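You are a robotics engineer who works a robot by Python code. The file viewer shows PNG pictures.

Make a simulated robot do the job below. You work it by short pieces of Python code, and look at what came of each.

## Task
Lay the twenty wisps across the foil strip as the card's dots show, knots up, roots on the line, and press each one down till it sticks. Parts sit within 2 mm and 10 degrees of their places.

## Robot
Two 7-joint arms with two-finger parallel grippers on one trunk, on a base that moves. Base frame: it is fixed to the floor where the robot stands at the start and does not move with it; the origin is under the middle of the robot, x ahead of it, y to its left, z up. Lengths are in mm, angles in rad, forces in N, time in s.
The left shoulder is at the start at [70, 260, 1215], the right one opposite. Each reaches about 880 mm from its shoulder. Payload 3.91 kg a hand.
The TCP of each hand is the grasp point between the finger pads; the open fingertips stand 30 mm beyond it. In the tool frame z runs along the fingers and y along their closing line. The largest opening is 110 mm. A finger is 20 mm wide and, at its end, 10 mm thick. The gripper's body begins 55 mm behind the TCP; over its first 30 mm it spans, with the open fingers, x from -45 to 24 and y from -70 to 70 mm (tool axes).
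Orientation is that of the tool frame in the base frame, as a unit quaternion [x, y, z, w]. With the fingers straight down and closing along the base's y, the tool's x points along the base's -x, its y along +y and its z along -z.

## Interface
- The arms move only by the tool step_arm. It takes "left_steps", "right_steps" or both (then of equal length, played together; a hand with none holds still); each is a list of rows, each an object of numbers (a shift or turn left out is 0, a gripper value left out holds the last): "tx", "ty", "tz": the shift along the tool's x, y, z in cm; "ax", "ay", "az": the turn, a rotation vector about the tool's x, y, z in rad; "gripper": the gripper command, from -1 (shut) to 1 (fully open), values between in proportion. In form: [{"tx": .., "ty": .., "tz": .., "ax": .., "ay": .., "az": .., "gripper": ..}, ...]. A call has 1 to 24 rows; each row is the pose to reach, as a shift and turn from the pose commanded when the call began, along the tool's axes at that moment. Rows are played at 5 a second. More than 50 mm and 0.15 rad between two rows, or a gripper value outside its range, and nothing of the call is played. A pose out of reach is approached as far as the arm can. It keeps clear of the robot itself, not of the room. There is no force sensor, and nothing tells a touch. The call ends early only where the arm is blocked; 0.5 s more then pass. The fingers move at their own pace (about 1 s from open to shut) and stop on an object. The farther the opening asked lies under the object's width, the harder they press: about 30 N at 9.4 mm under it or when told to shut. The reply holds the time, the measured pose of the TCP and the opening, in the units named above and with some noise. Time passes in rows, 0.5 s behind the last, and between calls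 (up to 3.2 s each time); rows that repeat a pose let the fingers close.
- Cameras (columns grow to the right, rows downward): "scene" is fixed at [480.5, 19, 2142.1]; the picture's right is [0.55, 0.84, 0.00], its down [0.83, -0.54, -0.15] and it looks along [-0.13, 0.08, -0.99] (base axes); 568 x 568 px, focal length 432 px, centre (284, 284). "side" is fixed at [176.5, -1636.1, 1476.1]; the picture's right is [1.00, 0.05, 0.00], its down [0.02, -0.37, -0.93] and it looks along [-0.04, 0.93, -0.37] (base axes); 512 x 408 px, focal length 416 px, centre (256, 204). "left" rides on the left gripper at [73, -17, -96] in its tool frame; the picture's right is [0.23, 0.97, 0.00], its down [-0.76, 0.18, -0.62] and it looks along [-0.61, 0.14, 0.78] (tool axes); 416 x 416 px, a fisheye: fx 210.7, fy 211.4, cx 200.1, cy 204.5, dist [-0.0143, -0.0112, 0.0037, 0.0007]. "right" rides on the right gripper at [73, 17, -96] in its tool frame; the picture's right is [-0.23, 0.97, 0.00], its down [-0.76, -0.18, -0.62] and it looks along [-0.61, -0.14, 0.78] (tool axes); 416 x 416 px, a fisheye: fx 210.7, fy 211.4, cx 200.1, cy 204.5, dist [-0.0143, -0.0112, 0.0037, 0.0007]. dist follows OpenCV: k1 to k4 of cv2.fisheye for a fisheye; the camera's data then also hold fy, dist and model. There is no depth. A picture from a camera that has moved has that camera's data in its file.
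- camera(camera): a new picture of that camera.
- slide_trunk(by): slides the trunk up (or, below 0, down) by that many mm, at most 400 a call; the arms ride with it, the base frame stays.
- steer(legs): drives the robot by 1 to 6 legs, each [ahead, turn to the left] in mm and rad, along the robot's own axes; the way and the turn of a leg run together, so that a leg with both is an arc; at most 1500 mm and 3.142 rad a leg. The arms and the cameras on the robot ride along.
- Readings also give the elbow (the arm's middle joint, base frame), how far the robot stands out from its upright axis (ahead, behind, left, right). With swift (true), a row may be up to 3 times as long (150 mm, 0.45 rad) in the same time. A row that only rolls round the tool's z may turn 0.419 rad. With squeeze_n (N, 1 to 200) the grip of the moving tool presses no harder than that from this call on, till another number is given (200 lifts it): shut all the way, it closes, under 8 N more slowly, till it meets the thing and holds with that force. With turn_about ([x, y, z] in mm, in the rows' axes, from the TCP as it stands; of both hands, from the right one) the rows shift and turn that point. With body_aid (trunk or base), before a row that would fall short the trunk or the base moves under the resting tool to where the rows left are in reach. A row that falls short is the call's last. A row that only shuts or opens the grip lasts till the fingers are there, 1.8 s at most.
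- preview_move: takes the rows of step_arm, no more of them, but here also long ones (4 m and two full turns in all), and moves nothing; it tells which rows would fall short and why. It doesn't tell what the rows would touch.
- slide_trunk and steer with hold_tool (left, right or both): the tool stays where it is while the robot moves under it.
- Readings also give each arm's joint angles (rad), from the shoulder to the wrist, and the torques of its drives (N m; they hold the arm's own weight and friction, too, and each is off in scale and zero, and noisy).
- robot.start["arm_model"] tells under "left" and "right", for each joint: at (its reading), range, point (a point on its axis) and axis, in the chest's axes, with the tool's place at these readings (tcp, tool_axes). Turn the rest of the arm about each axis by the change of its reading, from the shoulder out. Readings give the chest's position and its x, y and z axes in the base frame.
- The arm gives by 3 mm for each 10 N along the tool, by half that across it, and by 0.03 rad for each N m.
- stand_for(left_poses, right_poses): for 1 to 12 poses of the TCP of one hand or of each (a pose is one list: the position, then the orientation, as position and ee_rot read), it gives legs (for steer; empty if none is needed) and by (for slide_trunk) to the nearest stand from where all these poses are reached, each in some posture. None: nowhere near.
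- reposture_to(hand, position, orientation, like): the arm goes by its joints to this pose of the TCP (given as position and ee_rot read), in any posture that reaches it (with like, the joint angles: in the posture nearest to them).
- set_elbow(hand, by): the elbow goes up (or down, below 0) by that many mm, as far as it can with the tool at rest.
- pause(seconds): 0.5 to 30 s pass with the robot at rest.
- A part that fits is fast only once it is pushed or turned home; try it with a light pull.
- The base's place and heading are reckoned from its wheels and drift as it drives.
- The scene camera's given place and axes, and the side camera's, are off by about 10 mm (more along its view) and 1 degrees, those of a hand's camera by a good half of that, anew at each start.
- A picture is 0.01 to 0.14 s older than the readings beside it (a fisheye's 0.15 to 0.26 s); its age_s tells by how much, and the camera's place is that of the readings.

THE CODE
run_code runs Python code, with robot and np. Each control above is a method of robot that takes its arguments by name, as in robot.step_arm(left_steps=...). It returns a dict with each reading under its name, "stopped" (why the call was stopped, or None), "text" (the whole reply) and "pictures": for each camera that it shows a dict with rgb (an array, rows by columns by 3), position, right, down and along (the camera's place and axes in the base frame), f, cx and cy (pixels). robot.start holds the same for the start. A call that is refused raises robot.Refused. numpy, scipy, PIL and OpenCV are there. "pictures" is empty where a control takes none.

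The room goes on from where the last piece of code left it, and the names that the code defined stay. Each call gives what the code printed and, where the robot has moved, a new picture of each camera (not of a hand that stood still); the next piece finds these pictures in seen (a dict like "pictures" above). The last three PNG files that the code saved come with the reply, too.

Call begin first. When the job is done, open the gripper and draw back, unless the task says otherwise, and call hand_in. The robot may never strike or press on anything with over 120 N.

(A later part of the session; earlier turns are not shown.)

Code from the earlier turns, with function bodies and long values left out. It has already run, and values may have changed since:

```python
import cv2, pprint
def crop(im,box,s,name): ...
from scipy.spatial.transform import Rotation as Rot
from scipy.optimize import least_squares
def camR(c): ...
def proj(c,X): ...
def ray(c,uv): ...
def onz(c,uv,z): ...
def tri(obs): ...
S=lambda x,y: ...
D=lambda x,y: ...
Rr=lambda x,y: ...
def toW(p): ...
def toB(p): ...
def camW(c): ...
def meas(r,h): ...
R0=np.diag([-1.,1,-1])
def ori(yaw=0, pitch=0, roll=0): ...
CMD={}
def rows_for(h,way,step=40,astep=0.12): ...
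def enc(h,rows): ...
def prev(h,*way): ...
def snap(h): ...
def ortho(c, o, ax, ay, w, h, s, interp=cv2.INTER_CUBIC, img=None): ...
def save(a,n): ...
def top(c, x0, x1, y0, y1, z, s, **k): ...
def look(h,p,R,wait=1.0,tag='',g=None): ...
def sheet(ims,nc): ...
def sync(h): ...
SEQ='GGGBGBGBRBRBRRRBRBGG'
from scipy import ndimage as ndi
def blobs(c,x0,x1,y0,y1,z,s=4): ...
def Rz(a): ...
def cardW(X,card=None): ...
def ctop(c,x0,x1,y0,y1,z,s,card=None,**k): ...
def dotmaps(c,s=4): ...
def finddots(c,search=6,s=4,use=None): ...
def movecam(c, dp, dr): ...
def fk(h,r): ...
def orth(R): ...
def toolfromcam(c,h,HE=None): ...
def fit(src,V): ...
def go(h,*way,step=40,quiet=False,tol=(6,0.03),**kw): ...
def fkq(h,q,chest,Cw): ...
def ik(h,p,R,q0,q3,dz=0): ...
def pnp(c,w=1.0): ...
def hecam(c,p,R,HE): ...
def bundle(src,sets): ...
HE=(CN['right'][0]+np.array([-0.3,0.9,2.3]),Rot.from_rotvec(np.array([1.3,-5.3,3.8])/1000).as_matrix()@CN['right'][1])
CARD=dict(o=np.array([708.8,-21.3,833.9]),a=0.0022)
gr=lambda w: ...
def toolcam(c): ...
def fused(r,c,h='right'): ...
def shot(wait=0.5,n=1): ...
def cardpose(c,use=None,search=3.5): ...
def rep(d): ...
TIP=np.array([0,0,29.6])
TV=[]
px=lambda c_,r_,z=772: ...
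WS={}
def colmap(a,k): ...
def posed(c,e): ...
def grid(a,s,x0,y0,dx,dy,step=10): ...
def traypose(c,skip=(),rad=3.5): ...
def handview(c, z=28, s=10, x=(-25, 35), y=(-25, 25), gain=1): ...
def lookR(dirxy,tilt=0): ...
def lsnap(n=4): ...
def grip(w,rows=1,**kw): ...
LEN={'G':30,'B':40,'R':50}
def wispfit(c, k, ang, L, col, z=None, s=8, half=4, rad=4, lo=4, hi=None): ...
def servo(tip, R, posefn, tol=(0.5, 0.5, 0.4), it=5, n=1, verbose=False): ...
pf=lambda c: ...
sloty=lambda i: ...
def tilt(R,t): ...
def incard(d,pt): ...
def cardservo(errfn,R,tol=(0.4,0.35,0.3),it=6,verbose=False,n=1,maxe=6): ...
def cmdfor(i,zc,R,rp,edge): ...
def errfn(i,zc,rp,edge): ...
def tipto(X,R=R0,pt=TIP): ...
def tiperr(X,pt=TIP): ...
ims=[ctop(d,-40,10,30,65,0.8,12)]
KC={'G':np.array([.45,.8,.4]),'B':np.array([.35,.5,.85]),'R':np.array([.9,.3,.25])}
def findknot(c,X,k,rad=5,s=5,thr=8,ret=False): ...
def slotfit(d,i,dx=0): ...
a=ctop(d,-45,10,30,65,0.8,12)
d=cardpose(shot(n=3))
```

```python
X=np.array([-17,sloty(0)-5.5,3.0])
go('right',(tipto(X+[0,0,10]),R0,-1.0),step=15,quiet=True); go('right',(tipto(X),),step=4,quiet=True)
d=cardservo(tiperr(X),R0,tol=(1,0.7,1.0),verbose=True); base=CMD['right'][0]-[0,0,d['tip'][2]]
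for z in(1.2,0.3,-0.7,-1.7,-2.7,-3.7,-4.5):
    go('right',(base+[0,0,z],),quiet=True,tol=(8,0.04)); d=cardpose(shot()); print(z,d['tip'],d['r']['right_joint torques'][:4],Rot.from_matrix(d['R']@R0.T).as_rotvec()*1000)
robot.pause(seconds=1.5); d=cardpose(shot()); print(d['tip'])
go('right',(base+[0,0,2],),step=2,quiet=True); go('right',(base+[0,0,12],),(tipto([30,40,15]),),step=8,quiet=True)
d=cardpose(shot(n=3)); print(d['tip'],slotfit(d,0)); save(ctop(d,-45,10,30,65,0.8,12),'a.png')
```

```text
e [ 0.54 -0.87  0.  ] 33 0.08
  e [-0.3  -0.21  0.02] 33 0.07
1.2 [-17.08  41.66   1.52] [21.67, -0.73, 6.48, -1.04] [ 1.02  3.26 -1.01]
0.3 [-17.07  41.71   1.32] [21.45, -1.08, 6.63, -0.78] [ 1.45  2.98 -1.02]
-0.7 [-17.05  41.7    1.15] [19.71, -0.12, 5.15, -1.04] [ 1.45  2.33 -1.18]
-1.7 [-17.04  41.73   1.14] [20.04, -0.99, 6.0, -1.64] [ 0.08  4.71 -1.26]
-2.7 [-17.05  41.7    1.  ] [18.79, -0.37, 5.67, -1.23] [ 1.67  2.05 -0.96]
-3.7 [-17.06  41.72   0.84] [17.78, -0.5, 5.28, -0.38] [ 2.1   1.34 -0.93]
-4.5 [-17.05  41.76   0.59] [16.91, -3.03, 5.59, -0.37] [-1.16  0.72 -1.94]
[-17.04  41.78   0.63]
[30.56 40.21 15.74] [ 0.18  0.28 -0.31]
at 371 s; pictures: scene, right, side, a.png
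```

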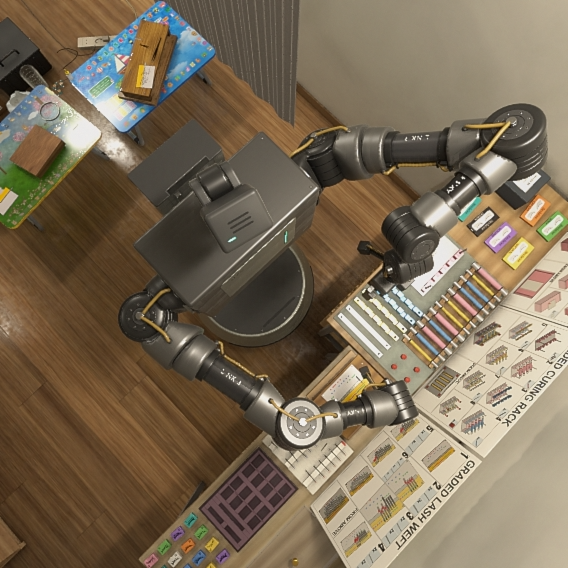

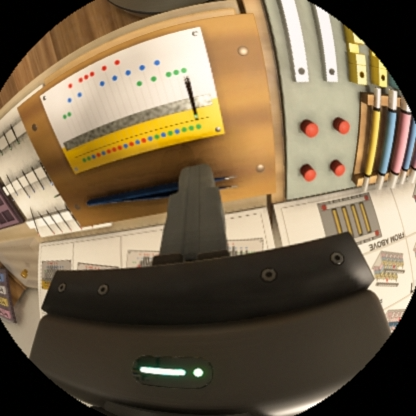

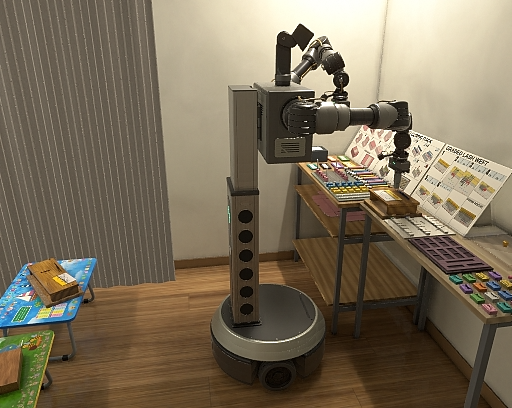

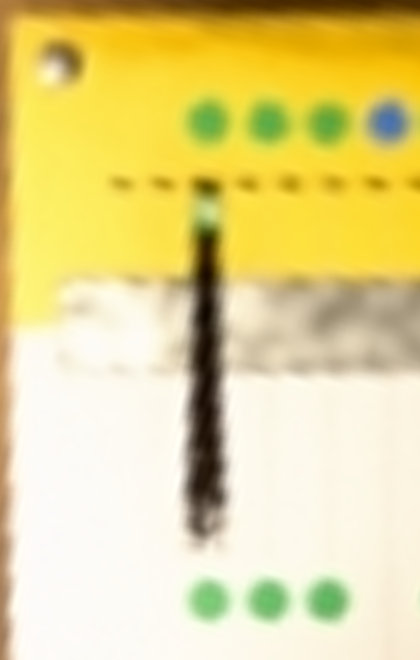

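```python
go('right',(tipto([7.5,44,8]),),step=10,quiet=True); go('right',(tipto([7.5,44,2.5]),),step=4,quiet=True)
d=cardservo(tiperr([6.8,44,2.0]),R0,tol=(0.5,1,0.8))
go('right',(CMD['right'][0]+[0,0,-d['tip'][2]+0.3],),step=2,quiet=True)
d=cardpose(shot(n=2)); print(d['tip']); x0=CMD['right'][0][0]-d['tip'][0]; ims=[ctop(d,-40,5,35,60,0.8,14)]
for it in range(7):
    go('right',(CMD['right'][0]+[-0.5,0,-0.3 if d['tip'][2]>0.6 else 0],),quiet=True)
    d=cardpose(shot(n=2)); print('%.2f'%(CMD['right'][0][0]-x0),d['tip'],slotfit(d,0),d['r']['right_joint torques'][:4])
    if d['tip'][0]<4.3 or CMD['right'][0][0]-x0<3.9: break
ims.append(ctop(d,-40,5,35,60,0.8,14))
go('right',(CMD['right'][0]+[3,0,1],),(tipto([30,40,15]),),step=5,quiet=True)
d=cardpose(shot(n=3)); print(d['tip'],slotfit(d,0)); ims.append(ctop(d,-40,5,35,60,0.8,14)); save(sheet(ims,3),'a.png')
```

```text
[ 6.46 44.66  0.29]
5.96 [ 6.46 44.67  0.32] [ 0.37  0.28 -0.41] [21.2, -0.26, 6.21, -0.91]
5.46 [ 5.29 44.75  0.32] [ 1.26  0.3  -0.26] [22.09, -1.25, 5.48, -1.37]
4.96 [ 5.29 44.74  0.27] [ 0.69  0.26 -0.42] [20.3, -1.07, 5.84, -1.74]
4.46 [ 5.27 44.73  0.28] [ 0.95  0.27 -0.37] [20.92, 0.18, 5.49, -0.44]
3.96 [ 5.13 44.69  0.16] [ 1.94  0.24 -0.37] [20.1, -2.1, 6.59, 0.26]
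3.46 [ 4.92 44.68  0.09] [ 1.95  0.2  -0.6 ] [19.35, -1.23, 5.84, -0.35]
[31.   40.59 14.52] [ 0.32  0.29 -0.25]
at 383 s; pictures: scene, side, a.png
```

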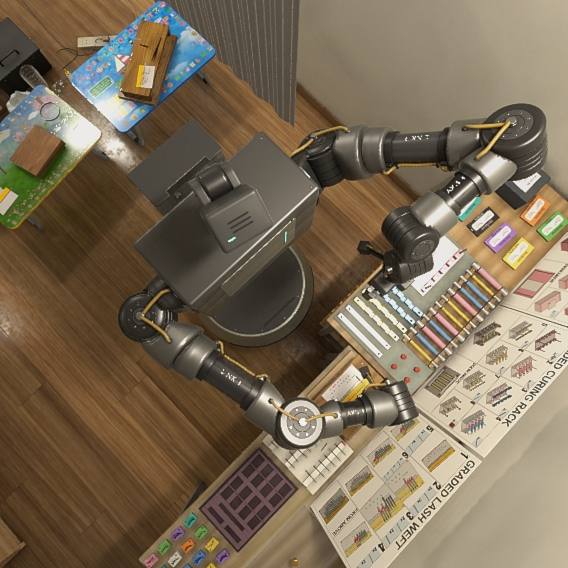

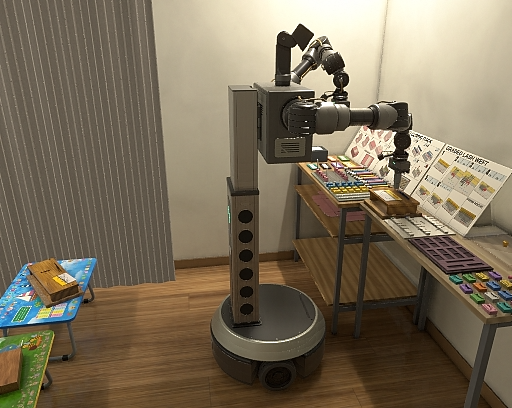

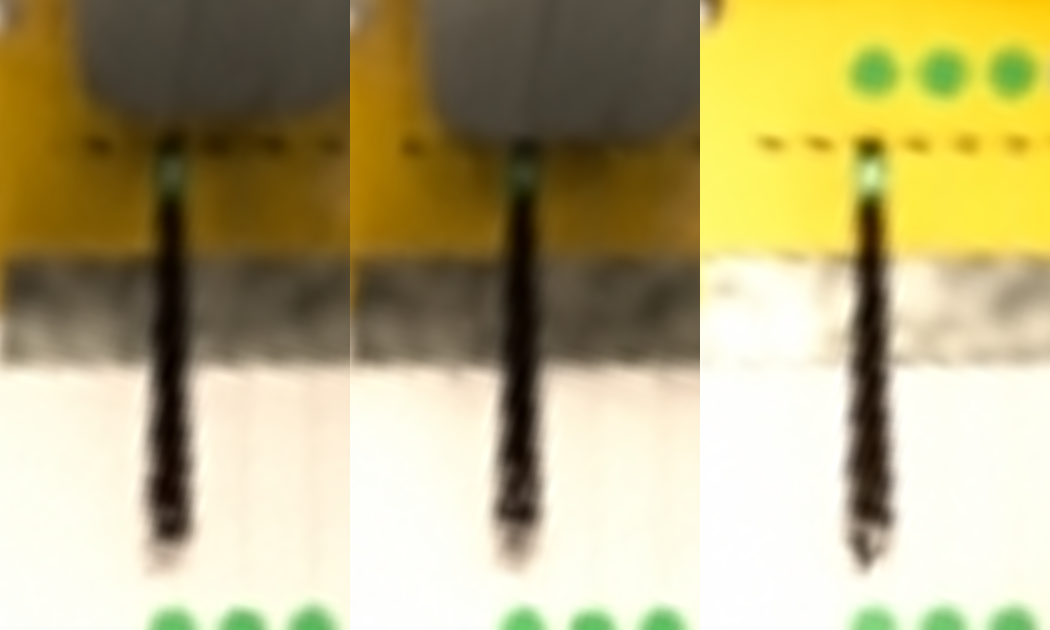

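```python
DONE={0:'G1'}
for n,w in WS.items():
    k=w['k']; w['k']=np.array([740+(k[0]-740)*0.991,-225+(k[1]+225)*0.991,779.0 if n not in('R5','G6') else k[2]+1.1])
go('right',([740,0,900],R0,gr(10)),([740,-220,900],),quiet=True)
TV2=[]
for p in([720,-200,850],[760,-255,850],[805,-200,850],[840,-250,850]):
    go('right',(p,),quiet=True); TV2.append(shot(0.7,n=3))
go('right',([700,-190,850],R0,-1.0),([652,-179,815],),quiet=True)
d=traypose(shot()); print(d['tip'],d['n'])
go('right',(CMD['right'][0]+[0,0,778-2.2-d['tip'][2]],),step=2,quiet=True)
c=shot(n=3); d=traypose(c); print('touch',d['tip'],d['n'],d['p']-d['cmd'][0],c['pm'][2]-29.6); TOUCH=c
go('right',([652,-179,830],),step=8,quiet=True)
for c in TV2:
    d=traypose(c); print(d['n'],'%.2f'%d['rms'],d['p']-c['pm'],d['p']-c['fk'])
save(sheet([top(traypose(c),630,840,-320,-130,779,3) for c in TV2],2),'a.png')
```

```text
[ 652.37 -176.92  787.94] 4
touch [ 652.77 -177.59  778.26] 4 [0.78 1.41 5.  ] 778.6999999999998
13 0.17 [ 0.75  0.61 -0.89] [ 0.82  0.39 -0.5 ]
17 0.17 [ 1.06  0.05 -0.57] [-0.4   0.88 -1.26]
13 0.12 [-0.85 -0.37  1.05] [-0.72 -0.54 -0.92]
13 0.17 [-0.39  0.1  -0.9 ] [-0.68  0.68 -0.28]
at 397 s; pictures: scene, right, side, a.png
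```

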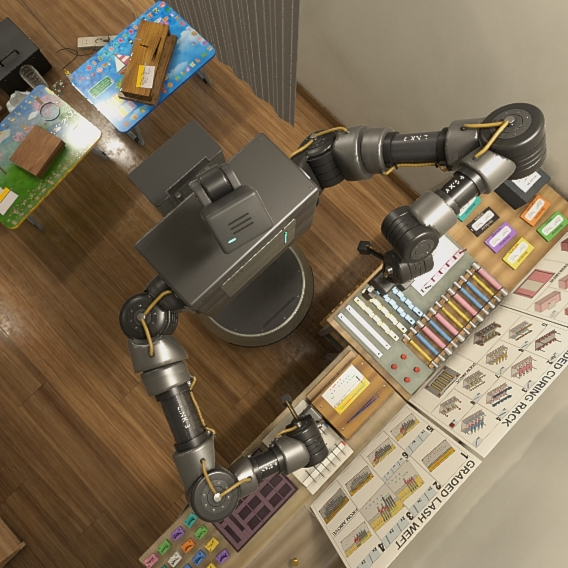

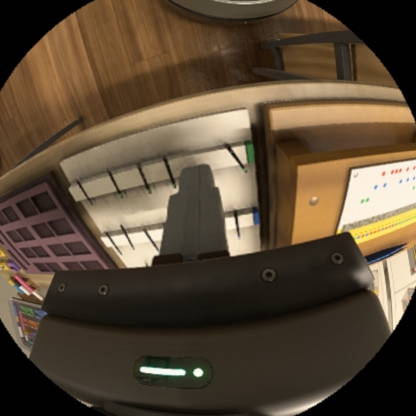

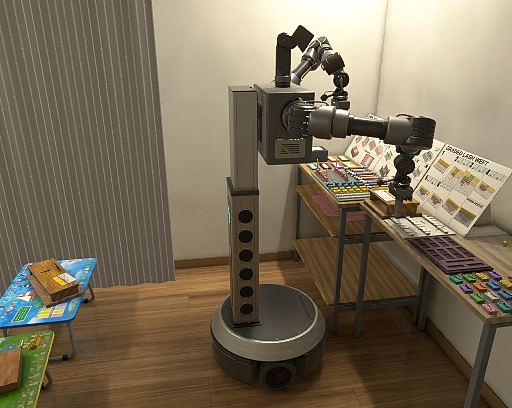

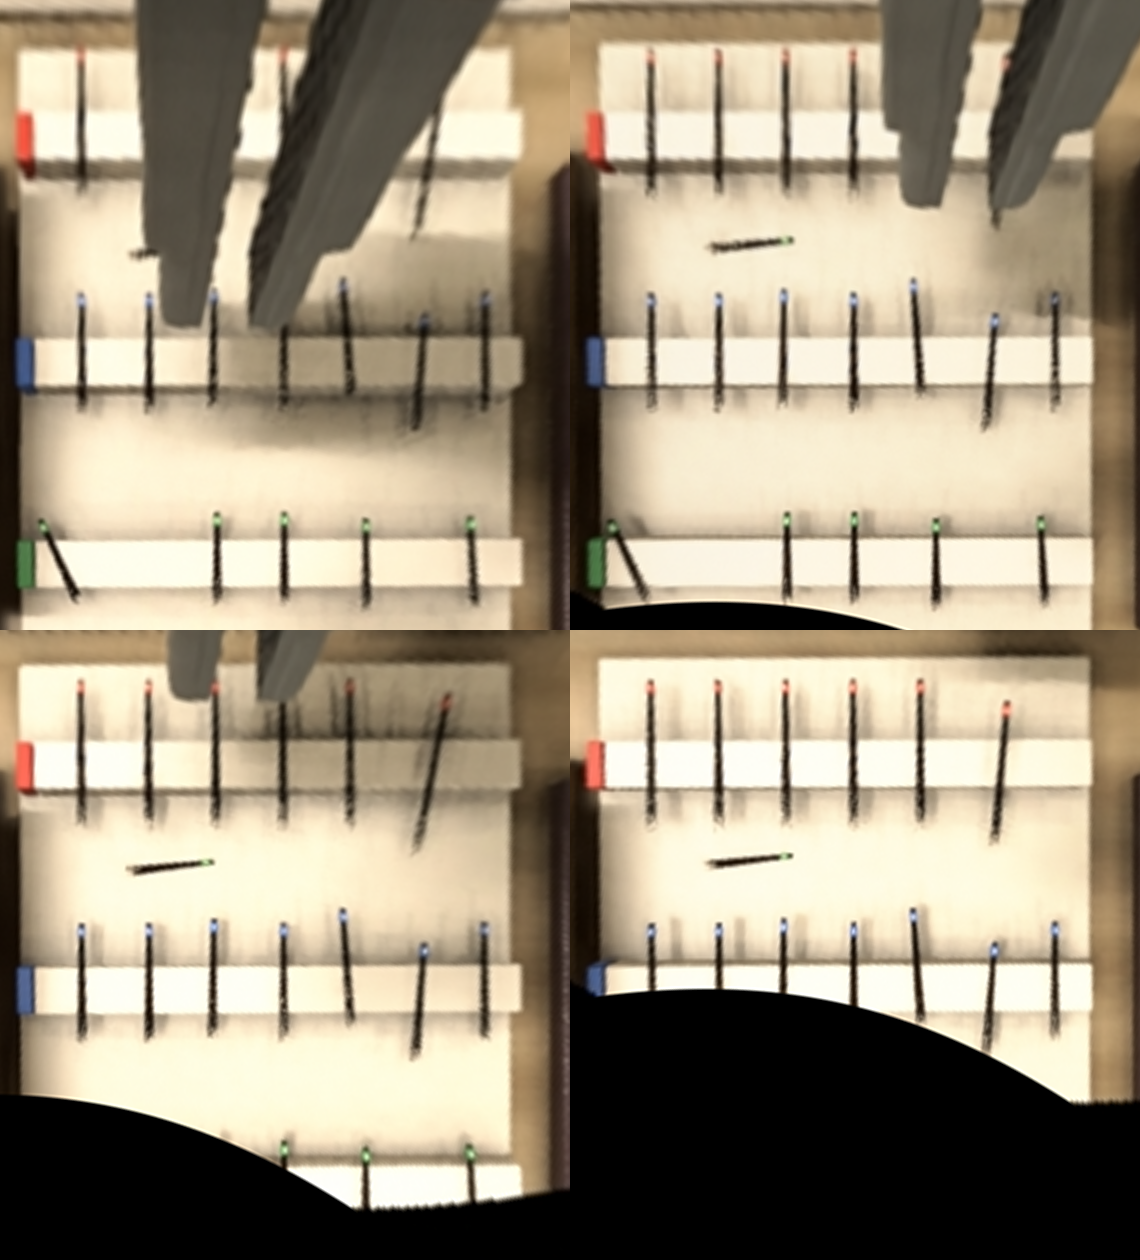

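```python
def handmask(w):
    m=np.zeros((416,416),np.uint8); tc=hecam(TV2[0],np.zeros(3),np.eye(3),HE)
    for sg in(-1,1):
        for (z0,z1,th) in((-2,31,11.5),(-50,3,16.5)):
            pts=np.array([[x,sg*y,z] for x in(-11,11) for y in(w/2-0.8,w/2+th) for z in np.linspace(z0,z1,5)])
            cv2.fillConvexPoly(m,cv2.convexHull(np.round(proj(tc,pts)).astype(np.int32)),1)
    cv2.fillPoly(m,[np.array([[0,268],[200,252],[350,226],[416,226],[416,416],[0,416]],np.int32)],1)
    yy,xx=np.mgrid[:416,:416]; m[np.hypot(xx-200,yy-205)>212]=1; m[:4]=1; m[:,:3]=1; m[:,-3:]=1
    return cv2.dilate(m,np.ones((3,3),np.uint8))
def free(c,X,m):
    u=np.round(proj(c,X)).astype(int)
    if (u<0).any() or (u>415).any(): return False
    return not m[u[:,1],u[:,0]].any()
def lineobs(c,X,u,half=4.5,ln=5,s=6):
    v=np.array([u[1],-u[0],0]); v/=np.linalg.norm(v)
    a=ortho(c,X+u*ln/2-v*half,v,-u,2*half,ln,s).astype(float).mean((0,2)); a=np.log(a+8)
    j=ndi.gaussian_filter1d(a,0.6*s).argmin(); n=int(2.6*s)
    if j<n or j+n>=len(a): return None
    b=np.exp(a[j-n:j+n+1]); bg=np.linspace(b[:2].mean(),b[-2:].mean(),2*n+1); t=b/bg
    if t.min()>0.5: return None
    w=np.clip(0.8-t,0,None); return X+v*((j-n+(w*np.arange(2*n+1)).sum()/w.sum()+.5)/s-half)
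TABS={'G':np.array([652.5,-138,780.]),'B':np.array([720,-138,780.]),'R':np.array([795,-138,780.])}
def tabobs(c,k,X,s=4):
    a=top(c,X[0]-14,X[0]+14,X[1]-9,X[1]+9,X[2],s).astype(float)+3; rr,gg,bb=a[...,0],a[...,1],a[...,2]
    m={'G':(gg-rr)/(gg+rr)>0.1,'B':(bb-rr)/(bb+rr)>0.08,'R':((rr-gg)/(rr+gg)>0.3)&(bb>0.55*gg)&(rr>60)}[k]
    L,n=ndi.label(ndi.binary_opening(m,iterations=3))
    if n==0: return None
    m=L==np.argmax(np.bincount(L.ravel())[1:])+1
    if not 55<m.sum()/s/s<170: return None
    ci,cj=ndi.center_of_mass(m); return np.array([X[0]+14-(ci+.5)/s,X[1]+9-(cj+.5)/s,X[2]])
def udir(w): return np.array([np.cos(w['ang']),np.sin(w['ang']),0])
# directions of the wisps and places of the tabs from the survey views
SV=[traypose(c) for c in TV2]+[traypose(c,skip=['G0','G1']) for c in TV[:4]]
for n,w in WS.items():
    if not w['on'] or n=='R5': continue
    a0=w.get('ang',np.arctan2(*(w['k']-w['t'])[[1,0]])); A=[]
    for c in SV[:4]:
        m=handmask(10); L=LEN[n[0]]; u=np.array([np.cos(a0),np.sin(a0),0])
        if not free(c,w['k']-np.outer(np.linspace(-3,L-5,8),u),m): continue
        f=wispfit(c,w['k'],a0,L,n[0])
        if f: A.append(np.r_[f[0][:2]-w['k'][:2],f[1],f[2]])
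    A=np.array(A); w['ang']=A[:,2].mean(); print(n,len(A),A.mean(0),A.std(0)[:3]); w['k'][:2]+=A[:,:2].mean(0)
for k,X in TABS.items():
    O=[(c,proj(c,Y)[0]) for c in SV for Y in[tabobs(c,k,X)] if Y is not None and free(c,X+np.array([[9,4,0],[-9,4,0],[9,-4,0],[-9,-4,0]]),handmask(c['r']['right_opening']))]
    Y,e=tri(O); print(k,Y,e); TABS[k]=Y
```

```text
R0 4 [ 0.52 -0.05  0.01 -0.07] [1.03 0.06 0.  ]
R1 3 [ 0.13  0.02  0.01 -0.13] [0.15 0.13 0.  ]
R2 2 [ 0.28  0.01  0.01 -0.24] [0.27 0.03 0.  ]
R3 2 [0.4  0.22 0.   0.03] [0.35 0.05 0.  ]
R4 2 [ 0.16  0.16  0.01 -0.11] [0.03 0.09 0.  ]
B0 3 [0.06 0.13 0.01 0.08] [0.08 0.07 0.  ]
B1 3 [ 0.06 -0.06 -0.    0.16] [0.02 0.06 0.  ]
B2 2 [-0.04 -0.02 -0.01  0.12] [0.02 0.02 0.  ]
B3 2 [-0.14  0.01  0.01  0.09] [0.06 0.04 0.  ]
B4 3 [-0.1   0.01  0.07  0.11] [0.08 0.09 0.01]
B5 3 [-0.03 -0.02 -0.07 -0.03] [0.04 0.04 0.  ]
B6 4 [ 0.13  0.02  0.01 -0.19] [0.09 0.26 0.01]
G0 1 [-0.26 -0.23  0.42  0.18] [0. 0. 0.]
G2 1 [-0.49 -0.1  -0.    0.1 ] [0. 0. 0.]
G3 2 [0.03 0.03 0.   0.07] [0.04 0.01 0.  ]
G4 2 [ 0.01  0.07  0.01 -0.1 ] [0.03 0.01 0.  ]
G5 2 [ 0.1   0.07  0.06 -0.13] [0.04 0.01 0.  ]
G6 3 [-0.07 -0.2  -1.46 -0.  ] [0.03 0.02 0.  ]
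G [ 652.15 -136.78  776.07] [0.72, 0.28, 0.39]
B [ 719.7  -137.19  777.32] [0.45, 0.24, 0.37, 0.14, 0.14, 0.18]
R [ 794.02 -137.44  777.28] [0.45, 0.46, 0.58, 0.51, 0.45, 0.35]
at 397 s; pictures: none, as the robot has not moved
```

```python
WS['R0']['k'][0]-=0.4; WS['G2']['k'][0]+=0.4
def traypose(c,skip=(),rad=3.5,passes=2):
    m=handmask(c['r']['right_opening']); x=np.zeros(6); p0=(c['pm']*1.0+(c['fk']-[0,0,0.7])*1.0)/2-c['pm']; x[:3]=p0; cc=posed(c,x)
    for ps in range(passes):
        KP=[];LP=[]
        for n,w in WS.items():
            if not w['on'] or n in skip: continue
            if free(cc,w['k']+np.array([[4,3,0],[-4,3,0],[4,-3,0],[-4,-3,0]]),m):
                Y=findknot(cc,w['k'],n[0],rad=rad if ps==0 else 2,thr=12)
                if Y is not None: KP.append((w['k'],proj(cc,Y)[0],0.3))
            if n=='R5': continue
            u=udir(w); v=np.array([u[1],-u[0],0])
            for s_ in np.arange(7,LEN[n[0]]-8,7):
                X=w['k']-u*s_-[0,0,0.4]
                if not free(cc,X+np.array([a*u+b*v for a in(-3,3) for b in(-4,4)]),m): continue
                Y=lineobs(cc,X,u,half=6 if ps==0 else 4.5)
                if Y is not None: LP.append((X,v,proj(cc,Y)[0]))
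        for k,X in TABS.items():
            if free(cc,X+np.array([[9,4,0],[-9,4,0],[9,-4,0],[-9,-4,0]]),m):
                Y=tabobs(cc,k,X)
                if Y is not None: KP.append((X,proj(cc,Y)[0],0.5))
        def f(x):
            q=posed(c,x); d=[]
            if KP: d.append(((proj(q,np.array([k[0] for k in KP]))-np.array([k[1] for k in KP]))/np.array([k[2] for k in KP])[:,None]).ravel())
            if LP:
                X=np.array([l[0] for l in LP]); Y=onz(q,np.array([l[2] for l in LP]),X[:,2]); d.append(((Y-X)*np.array([l[1] for l in LP])).sum(1)/0.25)
            d=np.concatenate(d) if d else np.zeros(0)
            return np.r_[d/(1+d**2/3)**.38,(x[:3]-p0)/[1.0,1.0,0.8],x[3:]/1.5]
        s=least_squares(f,x); x=s.x; cc=posed(c,x)
    d=cc; d['p']=c['pm']+x[:3]; d['R']=Rot.from_rotvec(x[3:]/1000).as_matrix()@c['Rm']; d['n']=(len(KP),len(LP)); d['tip']=d['p']+d['R']@TIP
    d['rms']=np.median(np.abs(s.fun[:-6])) if len(s.fun)>6 else 9; d['sd']=np.sqrt(np.diag(np.linalg.inv(s.jac.T@s.jac)))[:3]; return d
d=traypose(TOUCH); print('touch',d['tip'],d['n'],d['rms'],d['sd'])
RFAR={'G':660.4,'B':727.8,'R':802.0}
a=top(traypose(TV2[1]),630,830,-195,-165,778,10).mean((1,2)); g=np.abs(np.gradient(ndi.gaussian_filter1d(np.median(top(traypose(TV2[1]),630,830,-195,-185,778,10).mean(2),1),3)))
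print([round(830-(i+.5)/10,1) for i in range(5,1995) if g[i]==g[i-5:i+6].max() and g[i]>0.5])
w=WS['G2']; T=np.array([RFAR['G']+11.3,w['k'][1],781.5])
go('right',(T+[0,0,29.6+12],R0,gr(10)),quiet=True); go('right',(T+[0,0,29.6],),step=5,quiet=True)
d=traypose(shot(n=2)); print(d['tip'],d['n'],d['rms'],d['sd'],d['p']-d['cmd'][0])
save(handview(d,z=32,gain=1.5,x=(-15,45)),'a.png')
```

```text
touch [ 652.81 -177.46  778.15] (6, 20) 0.3881014615193934 [0.16 0.11 0.21]
[826.0, 803.5, 787.5, 782.6, 777.6, 760.0, 757.5, 733.8, 731.9, 729.6, 727.6, 712.0, 710.5, 707.4, 700.0, 664.4, 661.6, 660.1, 644.5, 642.4, 638.9]
[ 672.89 -201.85  781.45] (6, 25) 0.29569378496862136 [0.15 0.09 0.13] [ 1.27  0.47 -0.05]
at 399 s; pictures: scene, right, side, a.png
```

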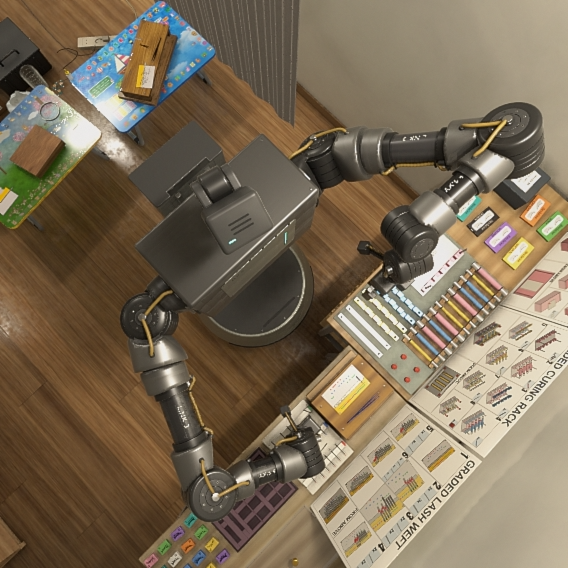

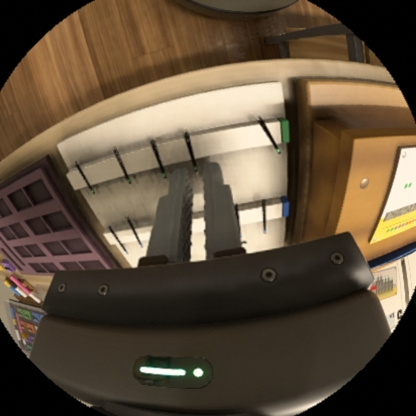

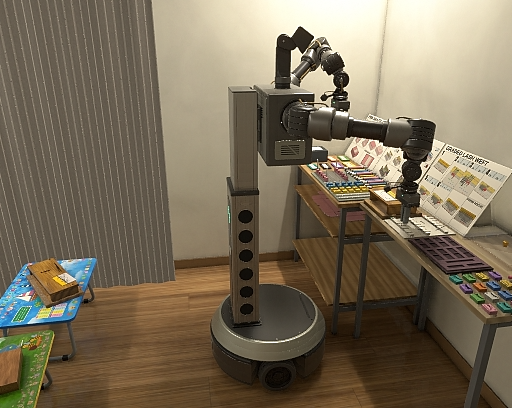

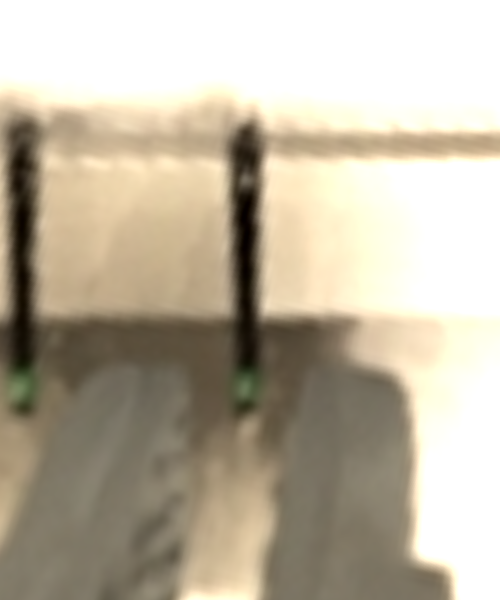

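```python
ZR=778.1; RFAR={'G':660.2,'B':727.7,'R':803.5}
def inhand(c,k,z,L):
    # dark line ahead of the fingers in the tool frame: lateral offset at stations, and its width
    tc=toolcam(c); out=[]
    for x in np.arange(14,k[0]+L-8.5,3.0):
        Y=lineobs(tc,np.array([x,0,z]),np.array([1.,0,0]),half=5.5,ln=3)
        if Y is not None: out.append((x,Y[1]))
    return np.array(out).reshape(-1,2)
def approach(name,prot=2.0,open_=10,deep=1.3):
    w=WS[name]; col=name[0]; a=w['ang']; u=udir(w); R=ori(a,0)
    # finger centre on the wisp's line, its near edge clear of the ridge
    xg=RFAR[col]+deep+10+abs(np.sin(a))*(open_/2+10)
    xg=max(xg,w['k'][0]+3-9)
    T=w['k']+u*(xg-w['k'][0])/u[0]; T[2]=ZR+3
    p=CMD['right'][0]
    if np.linalg.norm(p[:2]-T[:2])>25:
        zs=885 if p[1]>-170 and p[2]>860 else max(p[2],835)
        go('right',([p[0],p[1],max(p[2],zs)],),([T[0],T[1],zs],R,gr(open_)),step=35,quiet=True)
    go('right',(T+[0,0,29.6+10],R,gr(open_)),step=20,quiet=True); go('right',(T+[0,0,29.6],),step=5,quiet=True)
    d=servo(T,R,traypose,tol=(0.5,0.5,1.0),it=4)
    T[2]=ZR-prot
    go('right',(CMD['right'][0]+T-d['tip'],),step=2.6,quiet=True)
    for it in range(6):
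        d=traypose(shot(n=2)); e=T-d['tip']
        if d['tip'][2]>ZR-0.4 and e[2]<-1.2 and it>0:   # resting on the ridge: step outward
            go('right',(CMD['right'][0]+[0.8,0,2.5],),quiet=True); go('right',(CMD['right'][0]+[0,0,-2.2],),quiet=True); continue
        if abs(e[2])<0.4 and abs(e[1])<0.6 and -1.0<e[0]<1.0: break
        go('right',(CMD['right'][0]+e*np.where(np.abs(e)>[0.7,0.3,0.25],0.8,0),),quiet=True)
    else:
        d=traypose(shot(n=2)); e=T-d['tip']
        if abs(e[2])>0.7 or abs(e[1])>1: raise RuntimeError('approach error %s'%e)
    print(name,'approach err',e,d['n'],'sd',d['sd'],'open',d['r']['right_opening'])
    return d
def closeon(name,d):
    w=WS[name]; pf=lambda c:traypose(c,skip=[name])
    for it in range(4):
        grip(2.22); d1=pf(shot(0.8,n=2)); o=d1['r']['right_opening']
        if o>4: d1=pf(shot(1.0,n=2)); o=d1['r']['right_opening']
        if o<=2.65: break
        print('opening',o,'- again'); grip(8); robot.pause(seconds=0.5)
    else: raise RuntimeError('no grip')
    kt=d1['R'].T@(w['k']-d1['p']); kt[1]=0
    H=dict(name=name,k=kt,L=LEN[name[0]],o=o,pre=d1)
    w['on']=False
    go('right',(CMD['right'][0]+[0,0,9],),step=3,quiet=True)
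    c=shot(n=2); H['line']=inhand(c,kt,kt[2]+0.4,H['L']); H['post']=c
    print(name,'open',o,c['r']['right_opening'],'knot in tool',kt,'protrusion %.2f'%(ZR-d1['tip'][2]),'line',H['line'][:,1])
    return H
def hv(c,H): return handview(c,z=H['k'][2]+0.4,gain=1.3,x=(0,55),y=(-10,10),s=10)
d=approach('G2'); HOLD=closeon('G2',d)
save(sheet([hv(d,HOLD),hv(HOLD['pre'],HOLD),hv(HOLD['post'],HOLD)],3),'a.png')
```

```text
G2 approach err [ 0.04  0.47 -0.24] (6, 24) sd [0.13 0.09 0.13] open 10.1
G2 open 2.4 2.4 knot in tool [ 5.07  0.   26.76] protrusion 1.96 line [ 0.03 -0.08 -0.12 -0.12 -0.09]
at 406 s; pictures: scene, right, side, a.png
```

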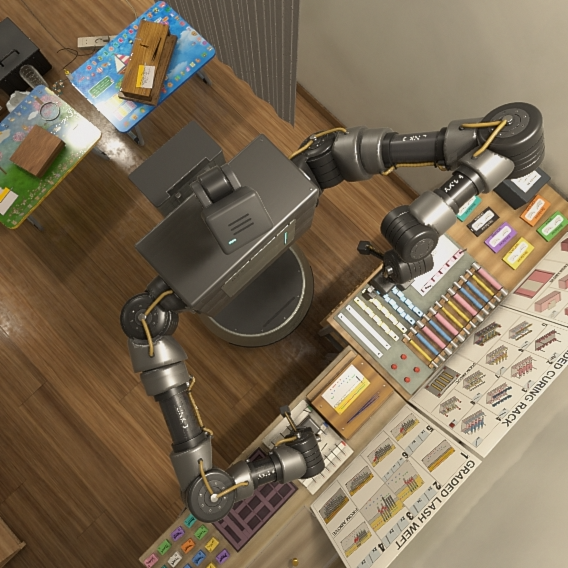

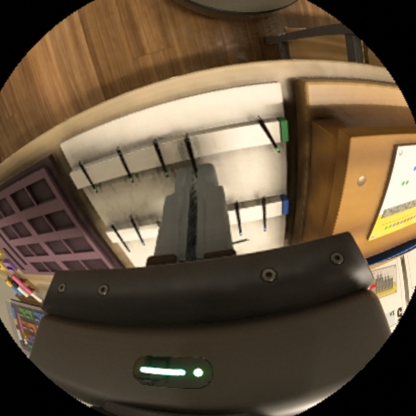

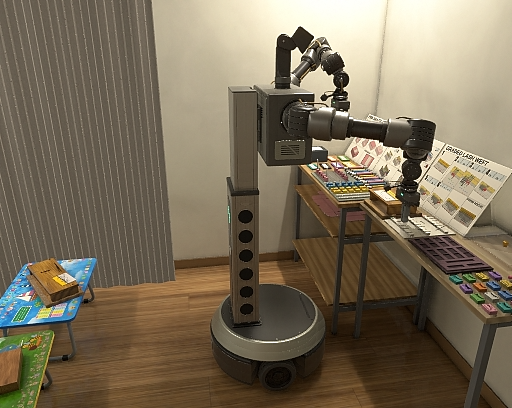

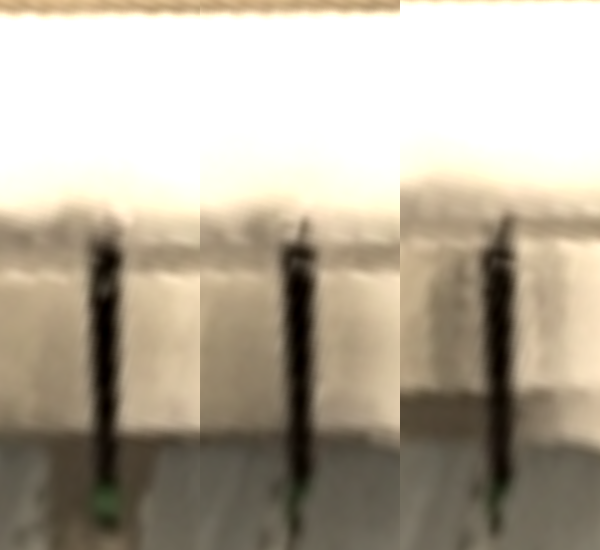

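```python
RC=ori(CARD['a'],0)
def carry(H,i,R=None,zc=5):
    R=RC if R is None else R
    P_=cardW([-8,sloty(i),0])-R@H['k']; P_[2]=CARD['o'][2]+29.6+zc
    p=CMD['right'][0]
    go('right',([p[0],p[1],max(p[2],888)],),([P_[0],P_[1],888],R),step=30,quiet=True)
    go('right',(P_,),step=7,quiet=True)
def placeerr(H,i,zc,dx=0.0,dy=0.0):
    def f(d):
        a=incard(d,H['k']); zl=min(incard(d,[sx*10,0,29.6])[2] for sx in(-1,1)); return np.array([-8+dx-a[0],sloty(i)+dy-a[1],zc-zl])
    return f
def place(H,i,R=None,zc=1.9,dx=0.0,dy=0.0):
    R=RC if R is None else R
    d=cardpose(shot(n=2)); ln=inhand(d,H['k'],H['k'][2]+0.4,H['L']); H['card']=d
    if len(ln)<3 or np.abs(np.median(ln[:,1]))>1.0: raise RuntimeError('wisp not seen in hand %s'%ln)
    e=placeerr(H,i,zc+0.3,dx,dy)(d)
    go('right',(CMD['right'][0]+e,R),step=2,quiet=True)
    d=cardservo(placeerr(H,i,zc,dx,dy),R,tol=(0.45,0.4,0.45),it=9); H['at']=d
    if np.abs(d['e']).max()>0.8: raise RuntimeError('not settled %s'%d['e'])
    grip(7.5); d1=cardpose(shot(0.6)); H['rel']=d1; e1=placeerr(H,i,zc,dx,dy)(d1)
    if d1['r']['right_opening']<4.5: raise RuntimeError('did not open')
    go('right',(CMD['right'][0]+[0,0,8],),step=3,quiet=True)
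    f,d2=check(i); H['after']=d2
    print('slot',i,'servo',d['e'],'at release',e1,'open',d1['r']['right_opening'],'-> dx,dy,deg',f)
    return f
def check(i):
    go('right',(tipto([28,sloty(i)-12,14],RC),RC),step=14,quiet=True)
    d=cardpose(shot(n=2)); return slotfit(d,i),d
def cv(d,i,s=10): return ctop(d,-63,8,sloty(i)-14,sloty(i)+16,0.9,s)
carry(HOLD,1); f=place(HOLD,1)
save(sheet([cv(HOLD[k],1) for k in('card','at','rel','after')],4),'a.png')
```

```text
Traceback (most recent call last):
  File "code54", line 31, in <module>
    carry(HOLD,1); f=place(HOLD,1)
                     ~~~~~^^^^^^^^
  File "code54", line 16, in place
    if len(ln)<3 or np.abs(np.median(ln[:,1]))>1.0: raise RuntimeError('wisp not seen in hand %s'%ln)
                                                    ^^^^^^^^^^^^^^^^^^^^^^^^^^^^^^^^^^^^^^^^^^^^^^^^^
RuntimeError: wisp not seen in hand [[23.   -0.07]]
at 410 s; pictures: scene, right, side
```

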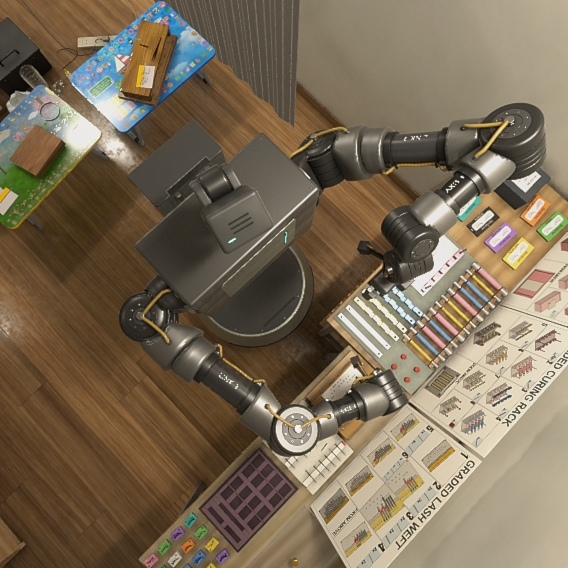

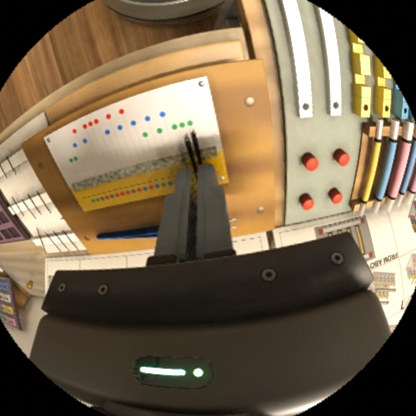

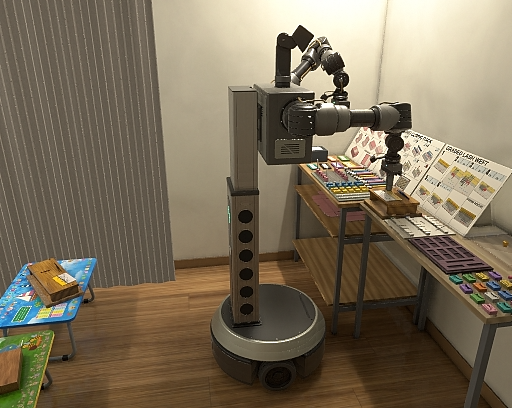

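```python
def inhand(c,k,z,L):
    tc=toolcam(c); out=[]; s=6
    for x in np.arange(14,k[0]+L-8.5,3.0):
        a=ortho(tc,[x+1.5,-4,z],[0,1,0],[-1,0,0],8,3,s).astype(float).mean((0,2)); g=ndi.gaussian_filter1d(a,0.5*s)
        n=int(1.8*s); j=g[n:-n].argmin()+n
        if j in(n,len(g)-n-1): continue
        bg=max(g[:j].max(),g[j:].max())
        if g[j]>0.5*bg: continue
        th=g[j]+0.5*(min(g[:j].max(),g[j:].max())-g[j]); l=j; r_=j
        while g[l]<th and l>0: l-=1
        while g[r_]<th and r_<len(g)-1: r_+=1
        out.append((x,((l+r_)/2+.5)/s-4,(r_-l)/s))
    return np.array(out).reshape(-1,3)
print(inhand(HOLD['card'],HOLD['k'],HOLD['k'][2]+0.4,30).T)
f=place(HOLD,1)
save(sheet([cv(HOLD[k],1) for k in('card','at','rel','after')],4),'a.png')
```

```text
[[14.   17.   20.   23.   26.  ]
 [ 0.    0.    0.08  0.   -0.08]
 [ 2.5   2.5   2.33  2.5   3.  ]]
slot 1 servo [-0.24  0.18  0.39] at release [-0.44  0.33  0.51] open 7.0 -> dx,dy,deg [ 0.9  -0.56 -0.43]
at 422 s; pictures: scene, right, side, a.png
```

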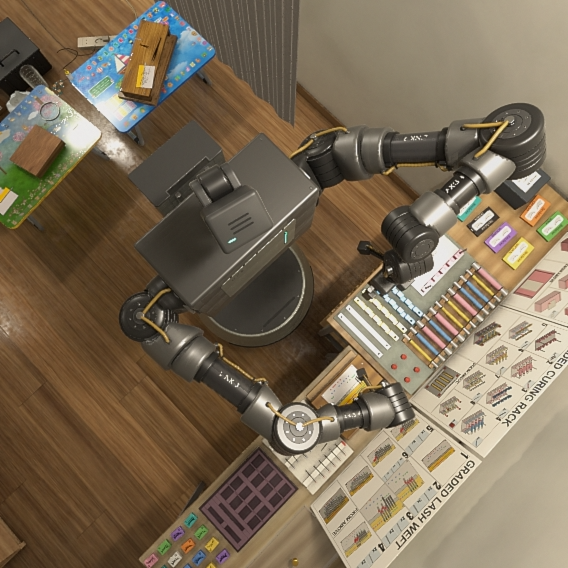

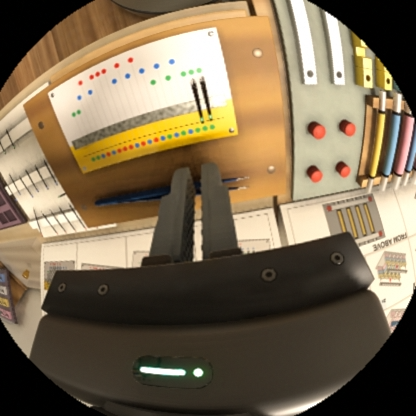

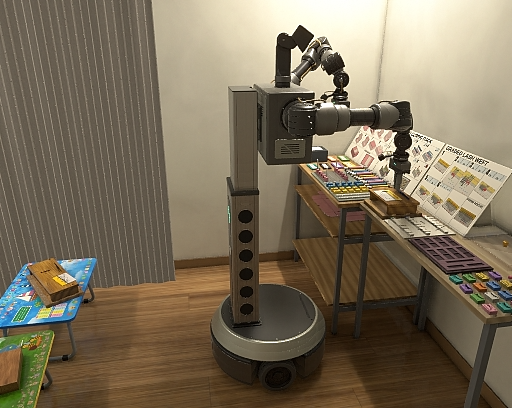

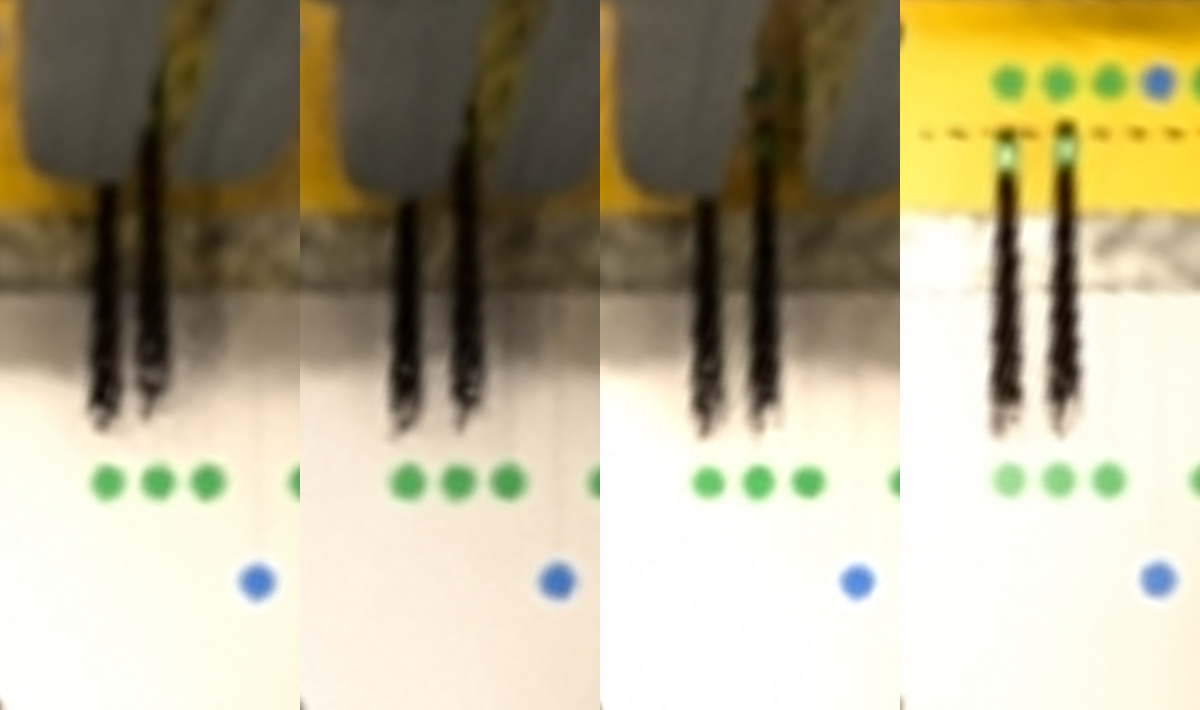

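```python
def slotfit(d,i,dx=0):
    k=SEQ[i]; res=wispfit(d,cardW([-8+dx,sloty(i),1.1]),CARD['a'],LEN[k],k,half=2.6,rad=3.0,lo=4)
    if res is None: return None
    K=Rz(CARD['a']).T@(res[0]-CARD['o']); return np.array([K[0]+7.75,K[1]-sloty(i)-res[2],np.degrees(res[1]-CARD['a'])])
def press(i,dy=0.0,depth=-4.5,hold=2.0,side=-6.3):
    X=np.array([-17,sloty(i)+dy+side,3.5])
    go('right',(None,None,-1.0),quiet=True)
    go('right',(tipto(X+[0,0,8],RC),RC),step=15,quiet=True); go('right',(tipto(X,RC),),step=4,quiet=True)
    d=cardservo(tiperr(X),RC,tol=(1.2,0.6,1.2),it=4); base=CMD['right'][0]-[0,0,d['tip'][2]]
    if d['r']['right_opening']>0.6: raise RuntimeError('not shut')
    go('right',(base+[0,0,0.5],),step=1.5,quiet=True); d0=cardpose(shot())
    go('right',(base+[0,0,depth],),step=1.3,quiet=True,tol=(8,0.04)); d=cardpose(shot(hold))
    go('right',(base+[0,0,2.5],),step=2,quiet=True); go('right',(base+[0,0,12],),step=5,quiet=True)
    f,d2=check(i)
    print('press',i,'first touch',d0['tip']-[0,sloty(i),0],'pressed z %.2f'%d['tip'][2],'torque',d0['r']['right_joint torques'][0],d['r']['right_joint torques'][0],'-> dx,dy,deg',f)
    return f,d2
f,d=press(1,dy=-0.5); DONE[1]='G2'
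```

```text
press 1 first touch [-17.41  -6.62   1.17] pressed z 0.57 torque 19.39 15.95 -> dx,dy,deg [ 0.5  -0.6  -0.64]
at 435 s; pictures: scene, right, side
```

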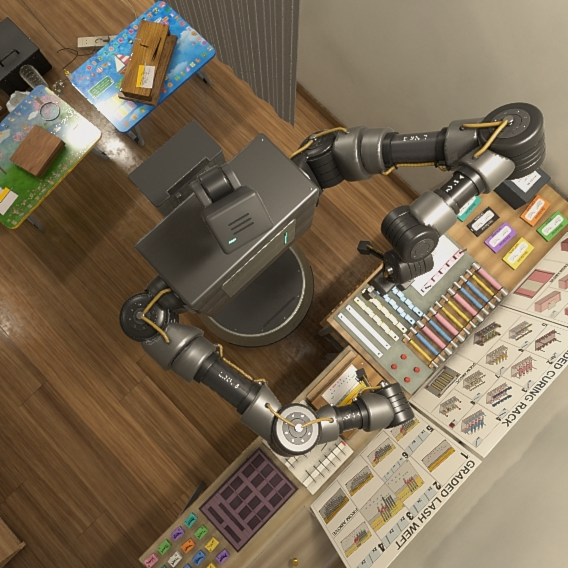

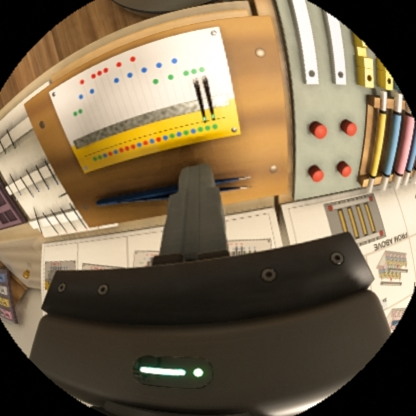

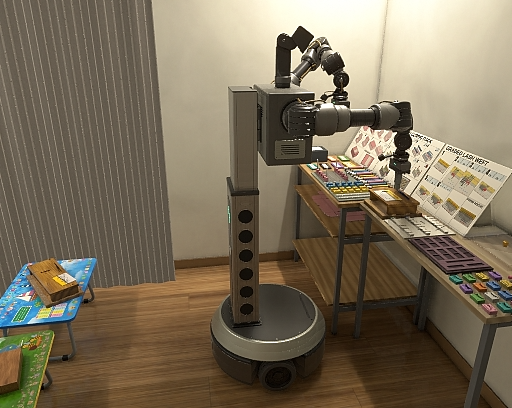

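```python
def totray():
    p=CMD['right'][0]; go('right',([p[0],p[1],max(p[2],890)],),quiet=True)
def fetch(name,i,**kw):
    global HOLD
    totray(); d=approach(name,**kw); HOLD=closeon(name,d); HOLD['app']=d
    ln=HOLD['line']
    if len(ln)<3 or np.abs(ln[:,1]).max()>1.0: raise RuntimeError('bad hold')
    print('widths',ln[:,2])
    carry(HOLD,i); f=place(HOLD,i,dx=-0.2,dy=0.15); return f
def good(f,i):
    if f is None: return False
    L=LEN[SEQ[i]]; return max(np.hypot(f[0],f[1]),np.hypot(f[0],f[1]-np.radians(f[2])*L/2))<1.1 and abs(f[1]-np.radians(f[2])*L)<1.6
f=fetch('G3',2)
save(sheet([cv(HOLD[k],2) for k in('at','rel','after')],3),'a.png'); print(good(f,2))
```

```text
G3 approach err [-0.68  0.51 -0.2 ] (7, 21) sd [0.15 0.09 0.12] open 10.1
opening 2.9 - again
G3 open 2.6 2.6 knot in tool [ 5.55  0.   27.07] protrusion 1.65 line [-0.08 -0.17 -0.08 -0.08 -0.08]
widths [2.33 2.5  2.67 2.67 2.67]
slot 2 servo [-0.21 -0.36 -0.39] at release [-0.28 -0.41 -0.06] open 7.5 -> dx,dy,deg [ 0.51  0.34 -0.41]
True
at 463 s; pictures: scene, right, side, a.png
```

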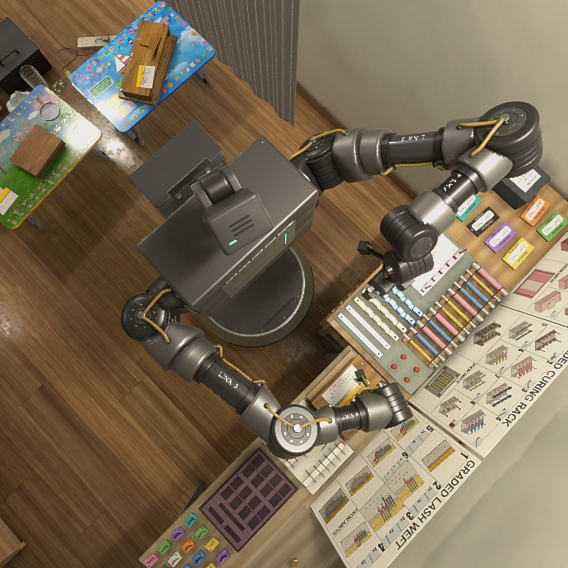

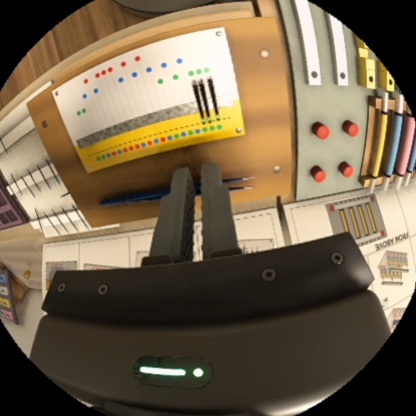

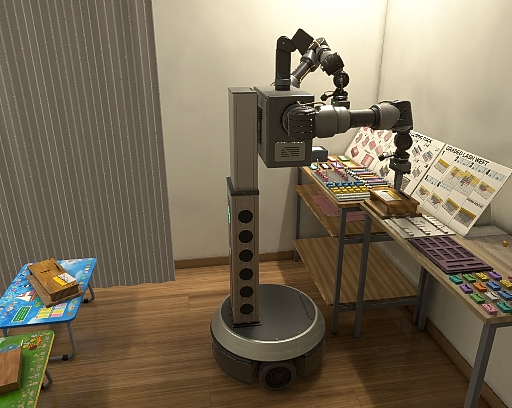

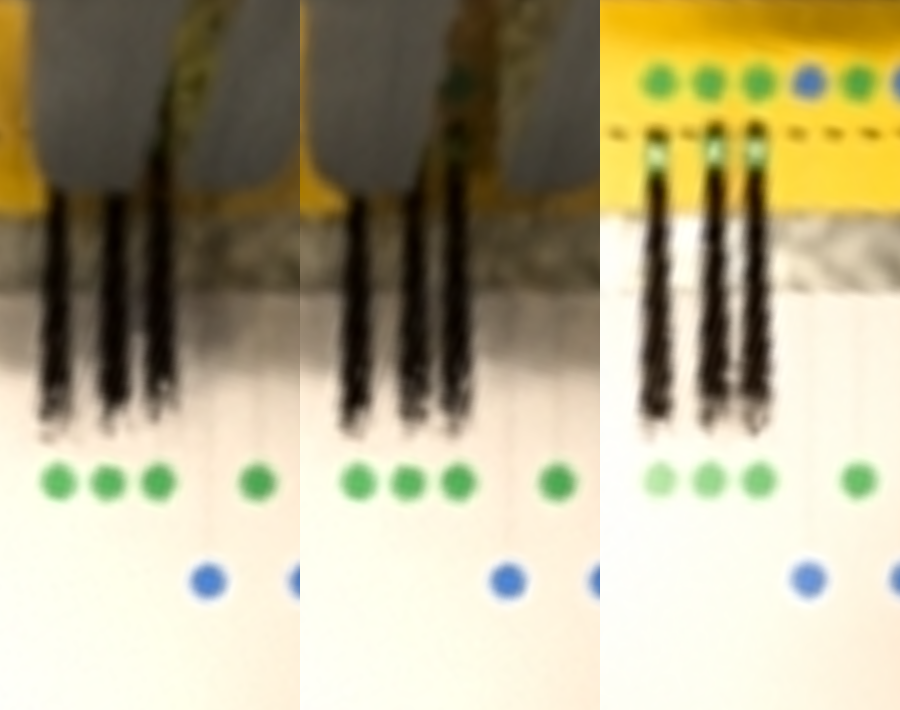

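```python
f,d=press(2,dy=f[1],side=-6.8); DONE[2]='G3'
def fetch(name,i,**kw):
    global HOLD
    totray(); d=approach(name,**kw); HOLD=closeon(name,d); HOLD['app']=d
    ln=HOLD['line']
    if len(ln)<3 or np.abs(ln[:,1]).max()>1.0 or np.median(ln[:,2])<2.0: raise RuntimeError('bad hold %s'%ln)
    carry(HOLD,i); f=place(HOLD,i,dx=-0.45,dy=0.15); return f
f=fetch('B0',3)
save(sheet([cv(HOLD[k],3) for k in('at','rel','after')],3),'a.png'); print(good(f,3))
```

```text
press 2 first touch [-17.4   -7.34   1.29] pressed z 0.59 torque 21.4 17.98 -> dx,dy,deg [ 0.47  0.34 -0.34]
B0 approach err [ 0.4   0.48 -0.03] (9, 35) sd [0.12 0.08 0.18] open 10.0
B0 open 2.5 2.5 knot in tool [-0.41  0.   26.64] protrusion 2.06 line [ 0.08  0.08  0.08  0.08 -0.08  0.  ]
slot 3 servo [ 0.32 -0.34  0.08] at release [ 0.21 -0.41  0.33] open 7.4 -> dx,dy,deg [-0.62  0.45 -0.59]
True
at 495 s; pictures: scene, right, side, a.png
```

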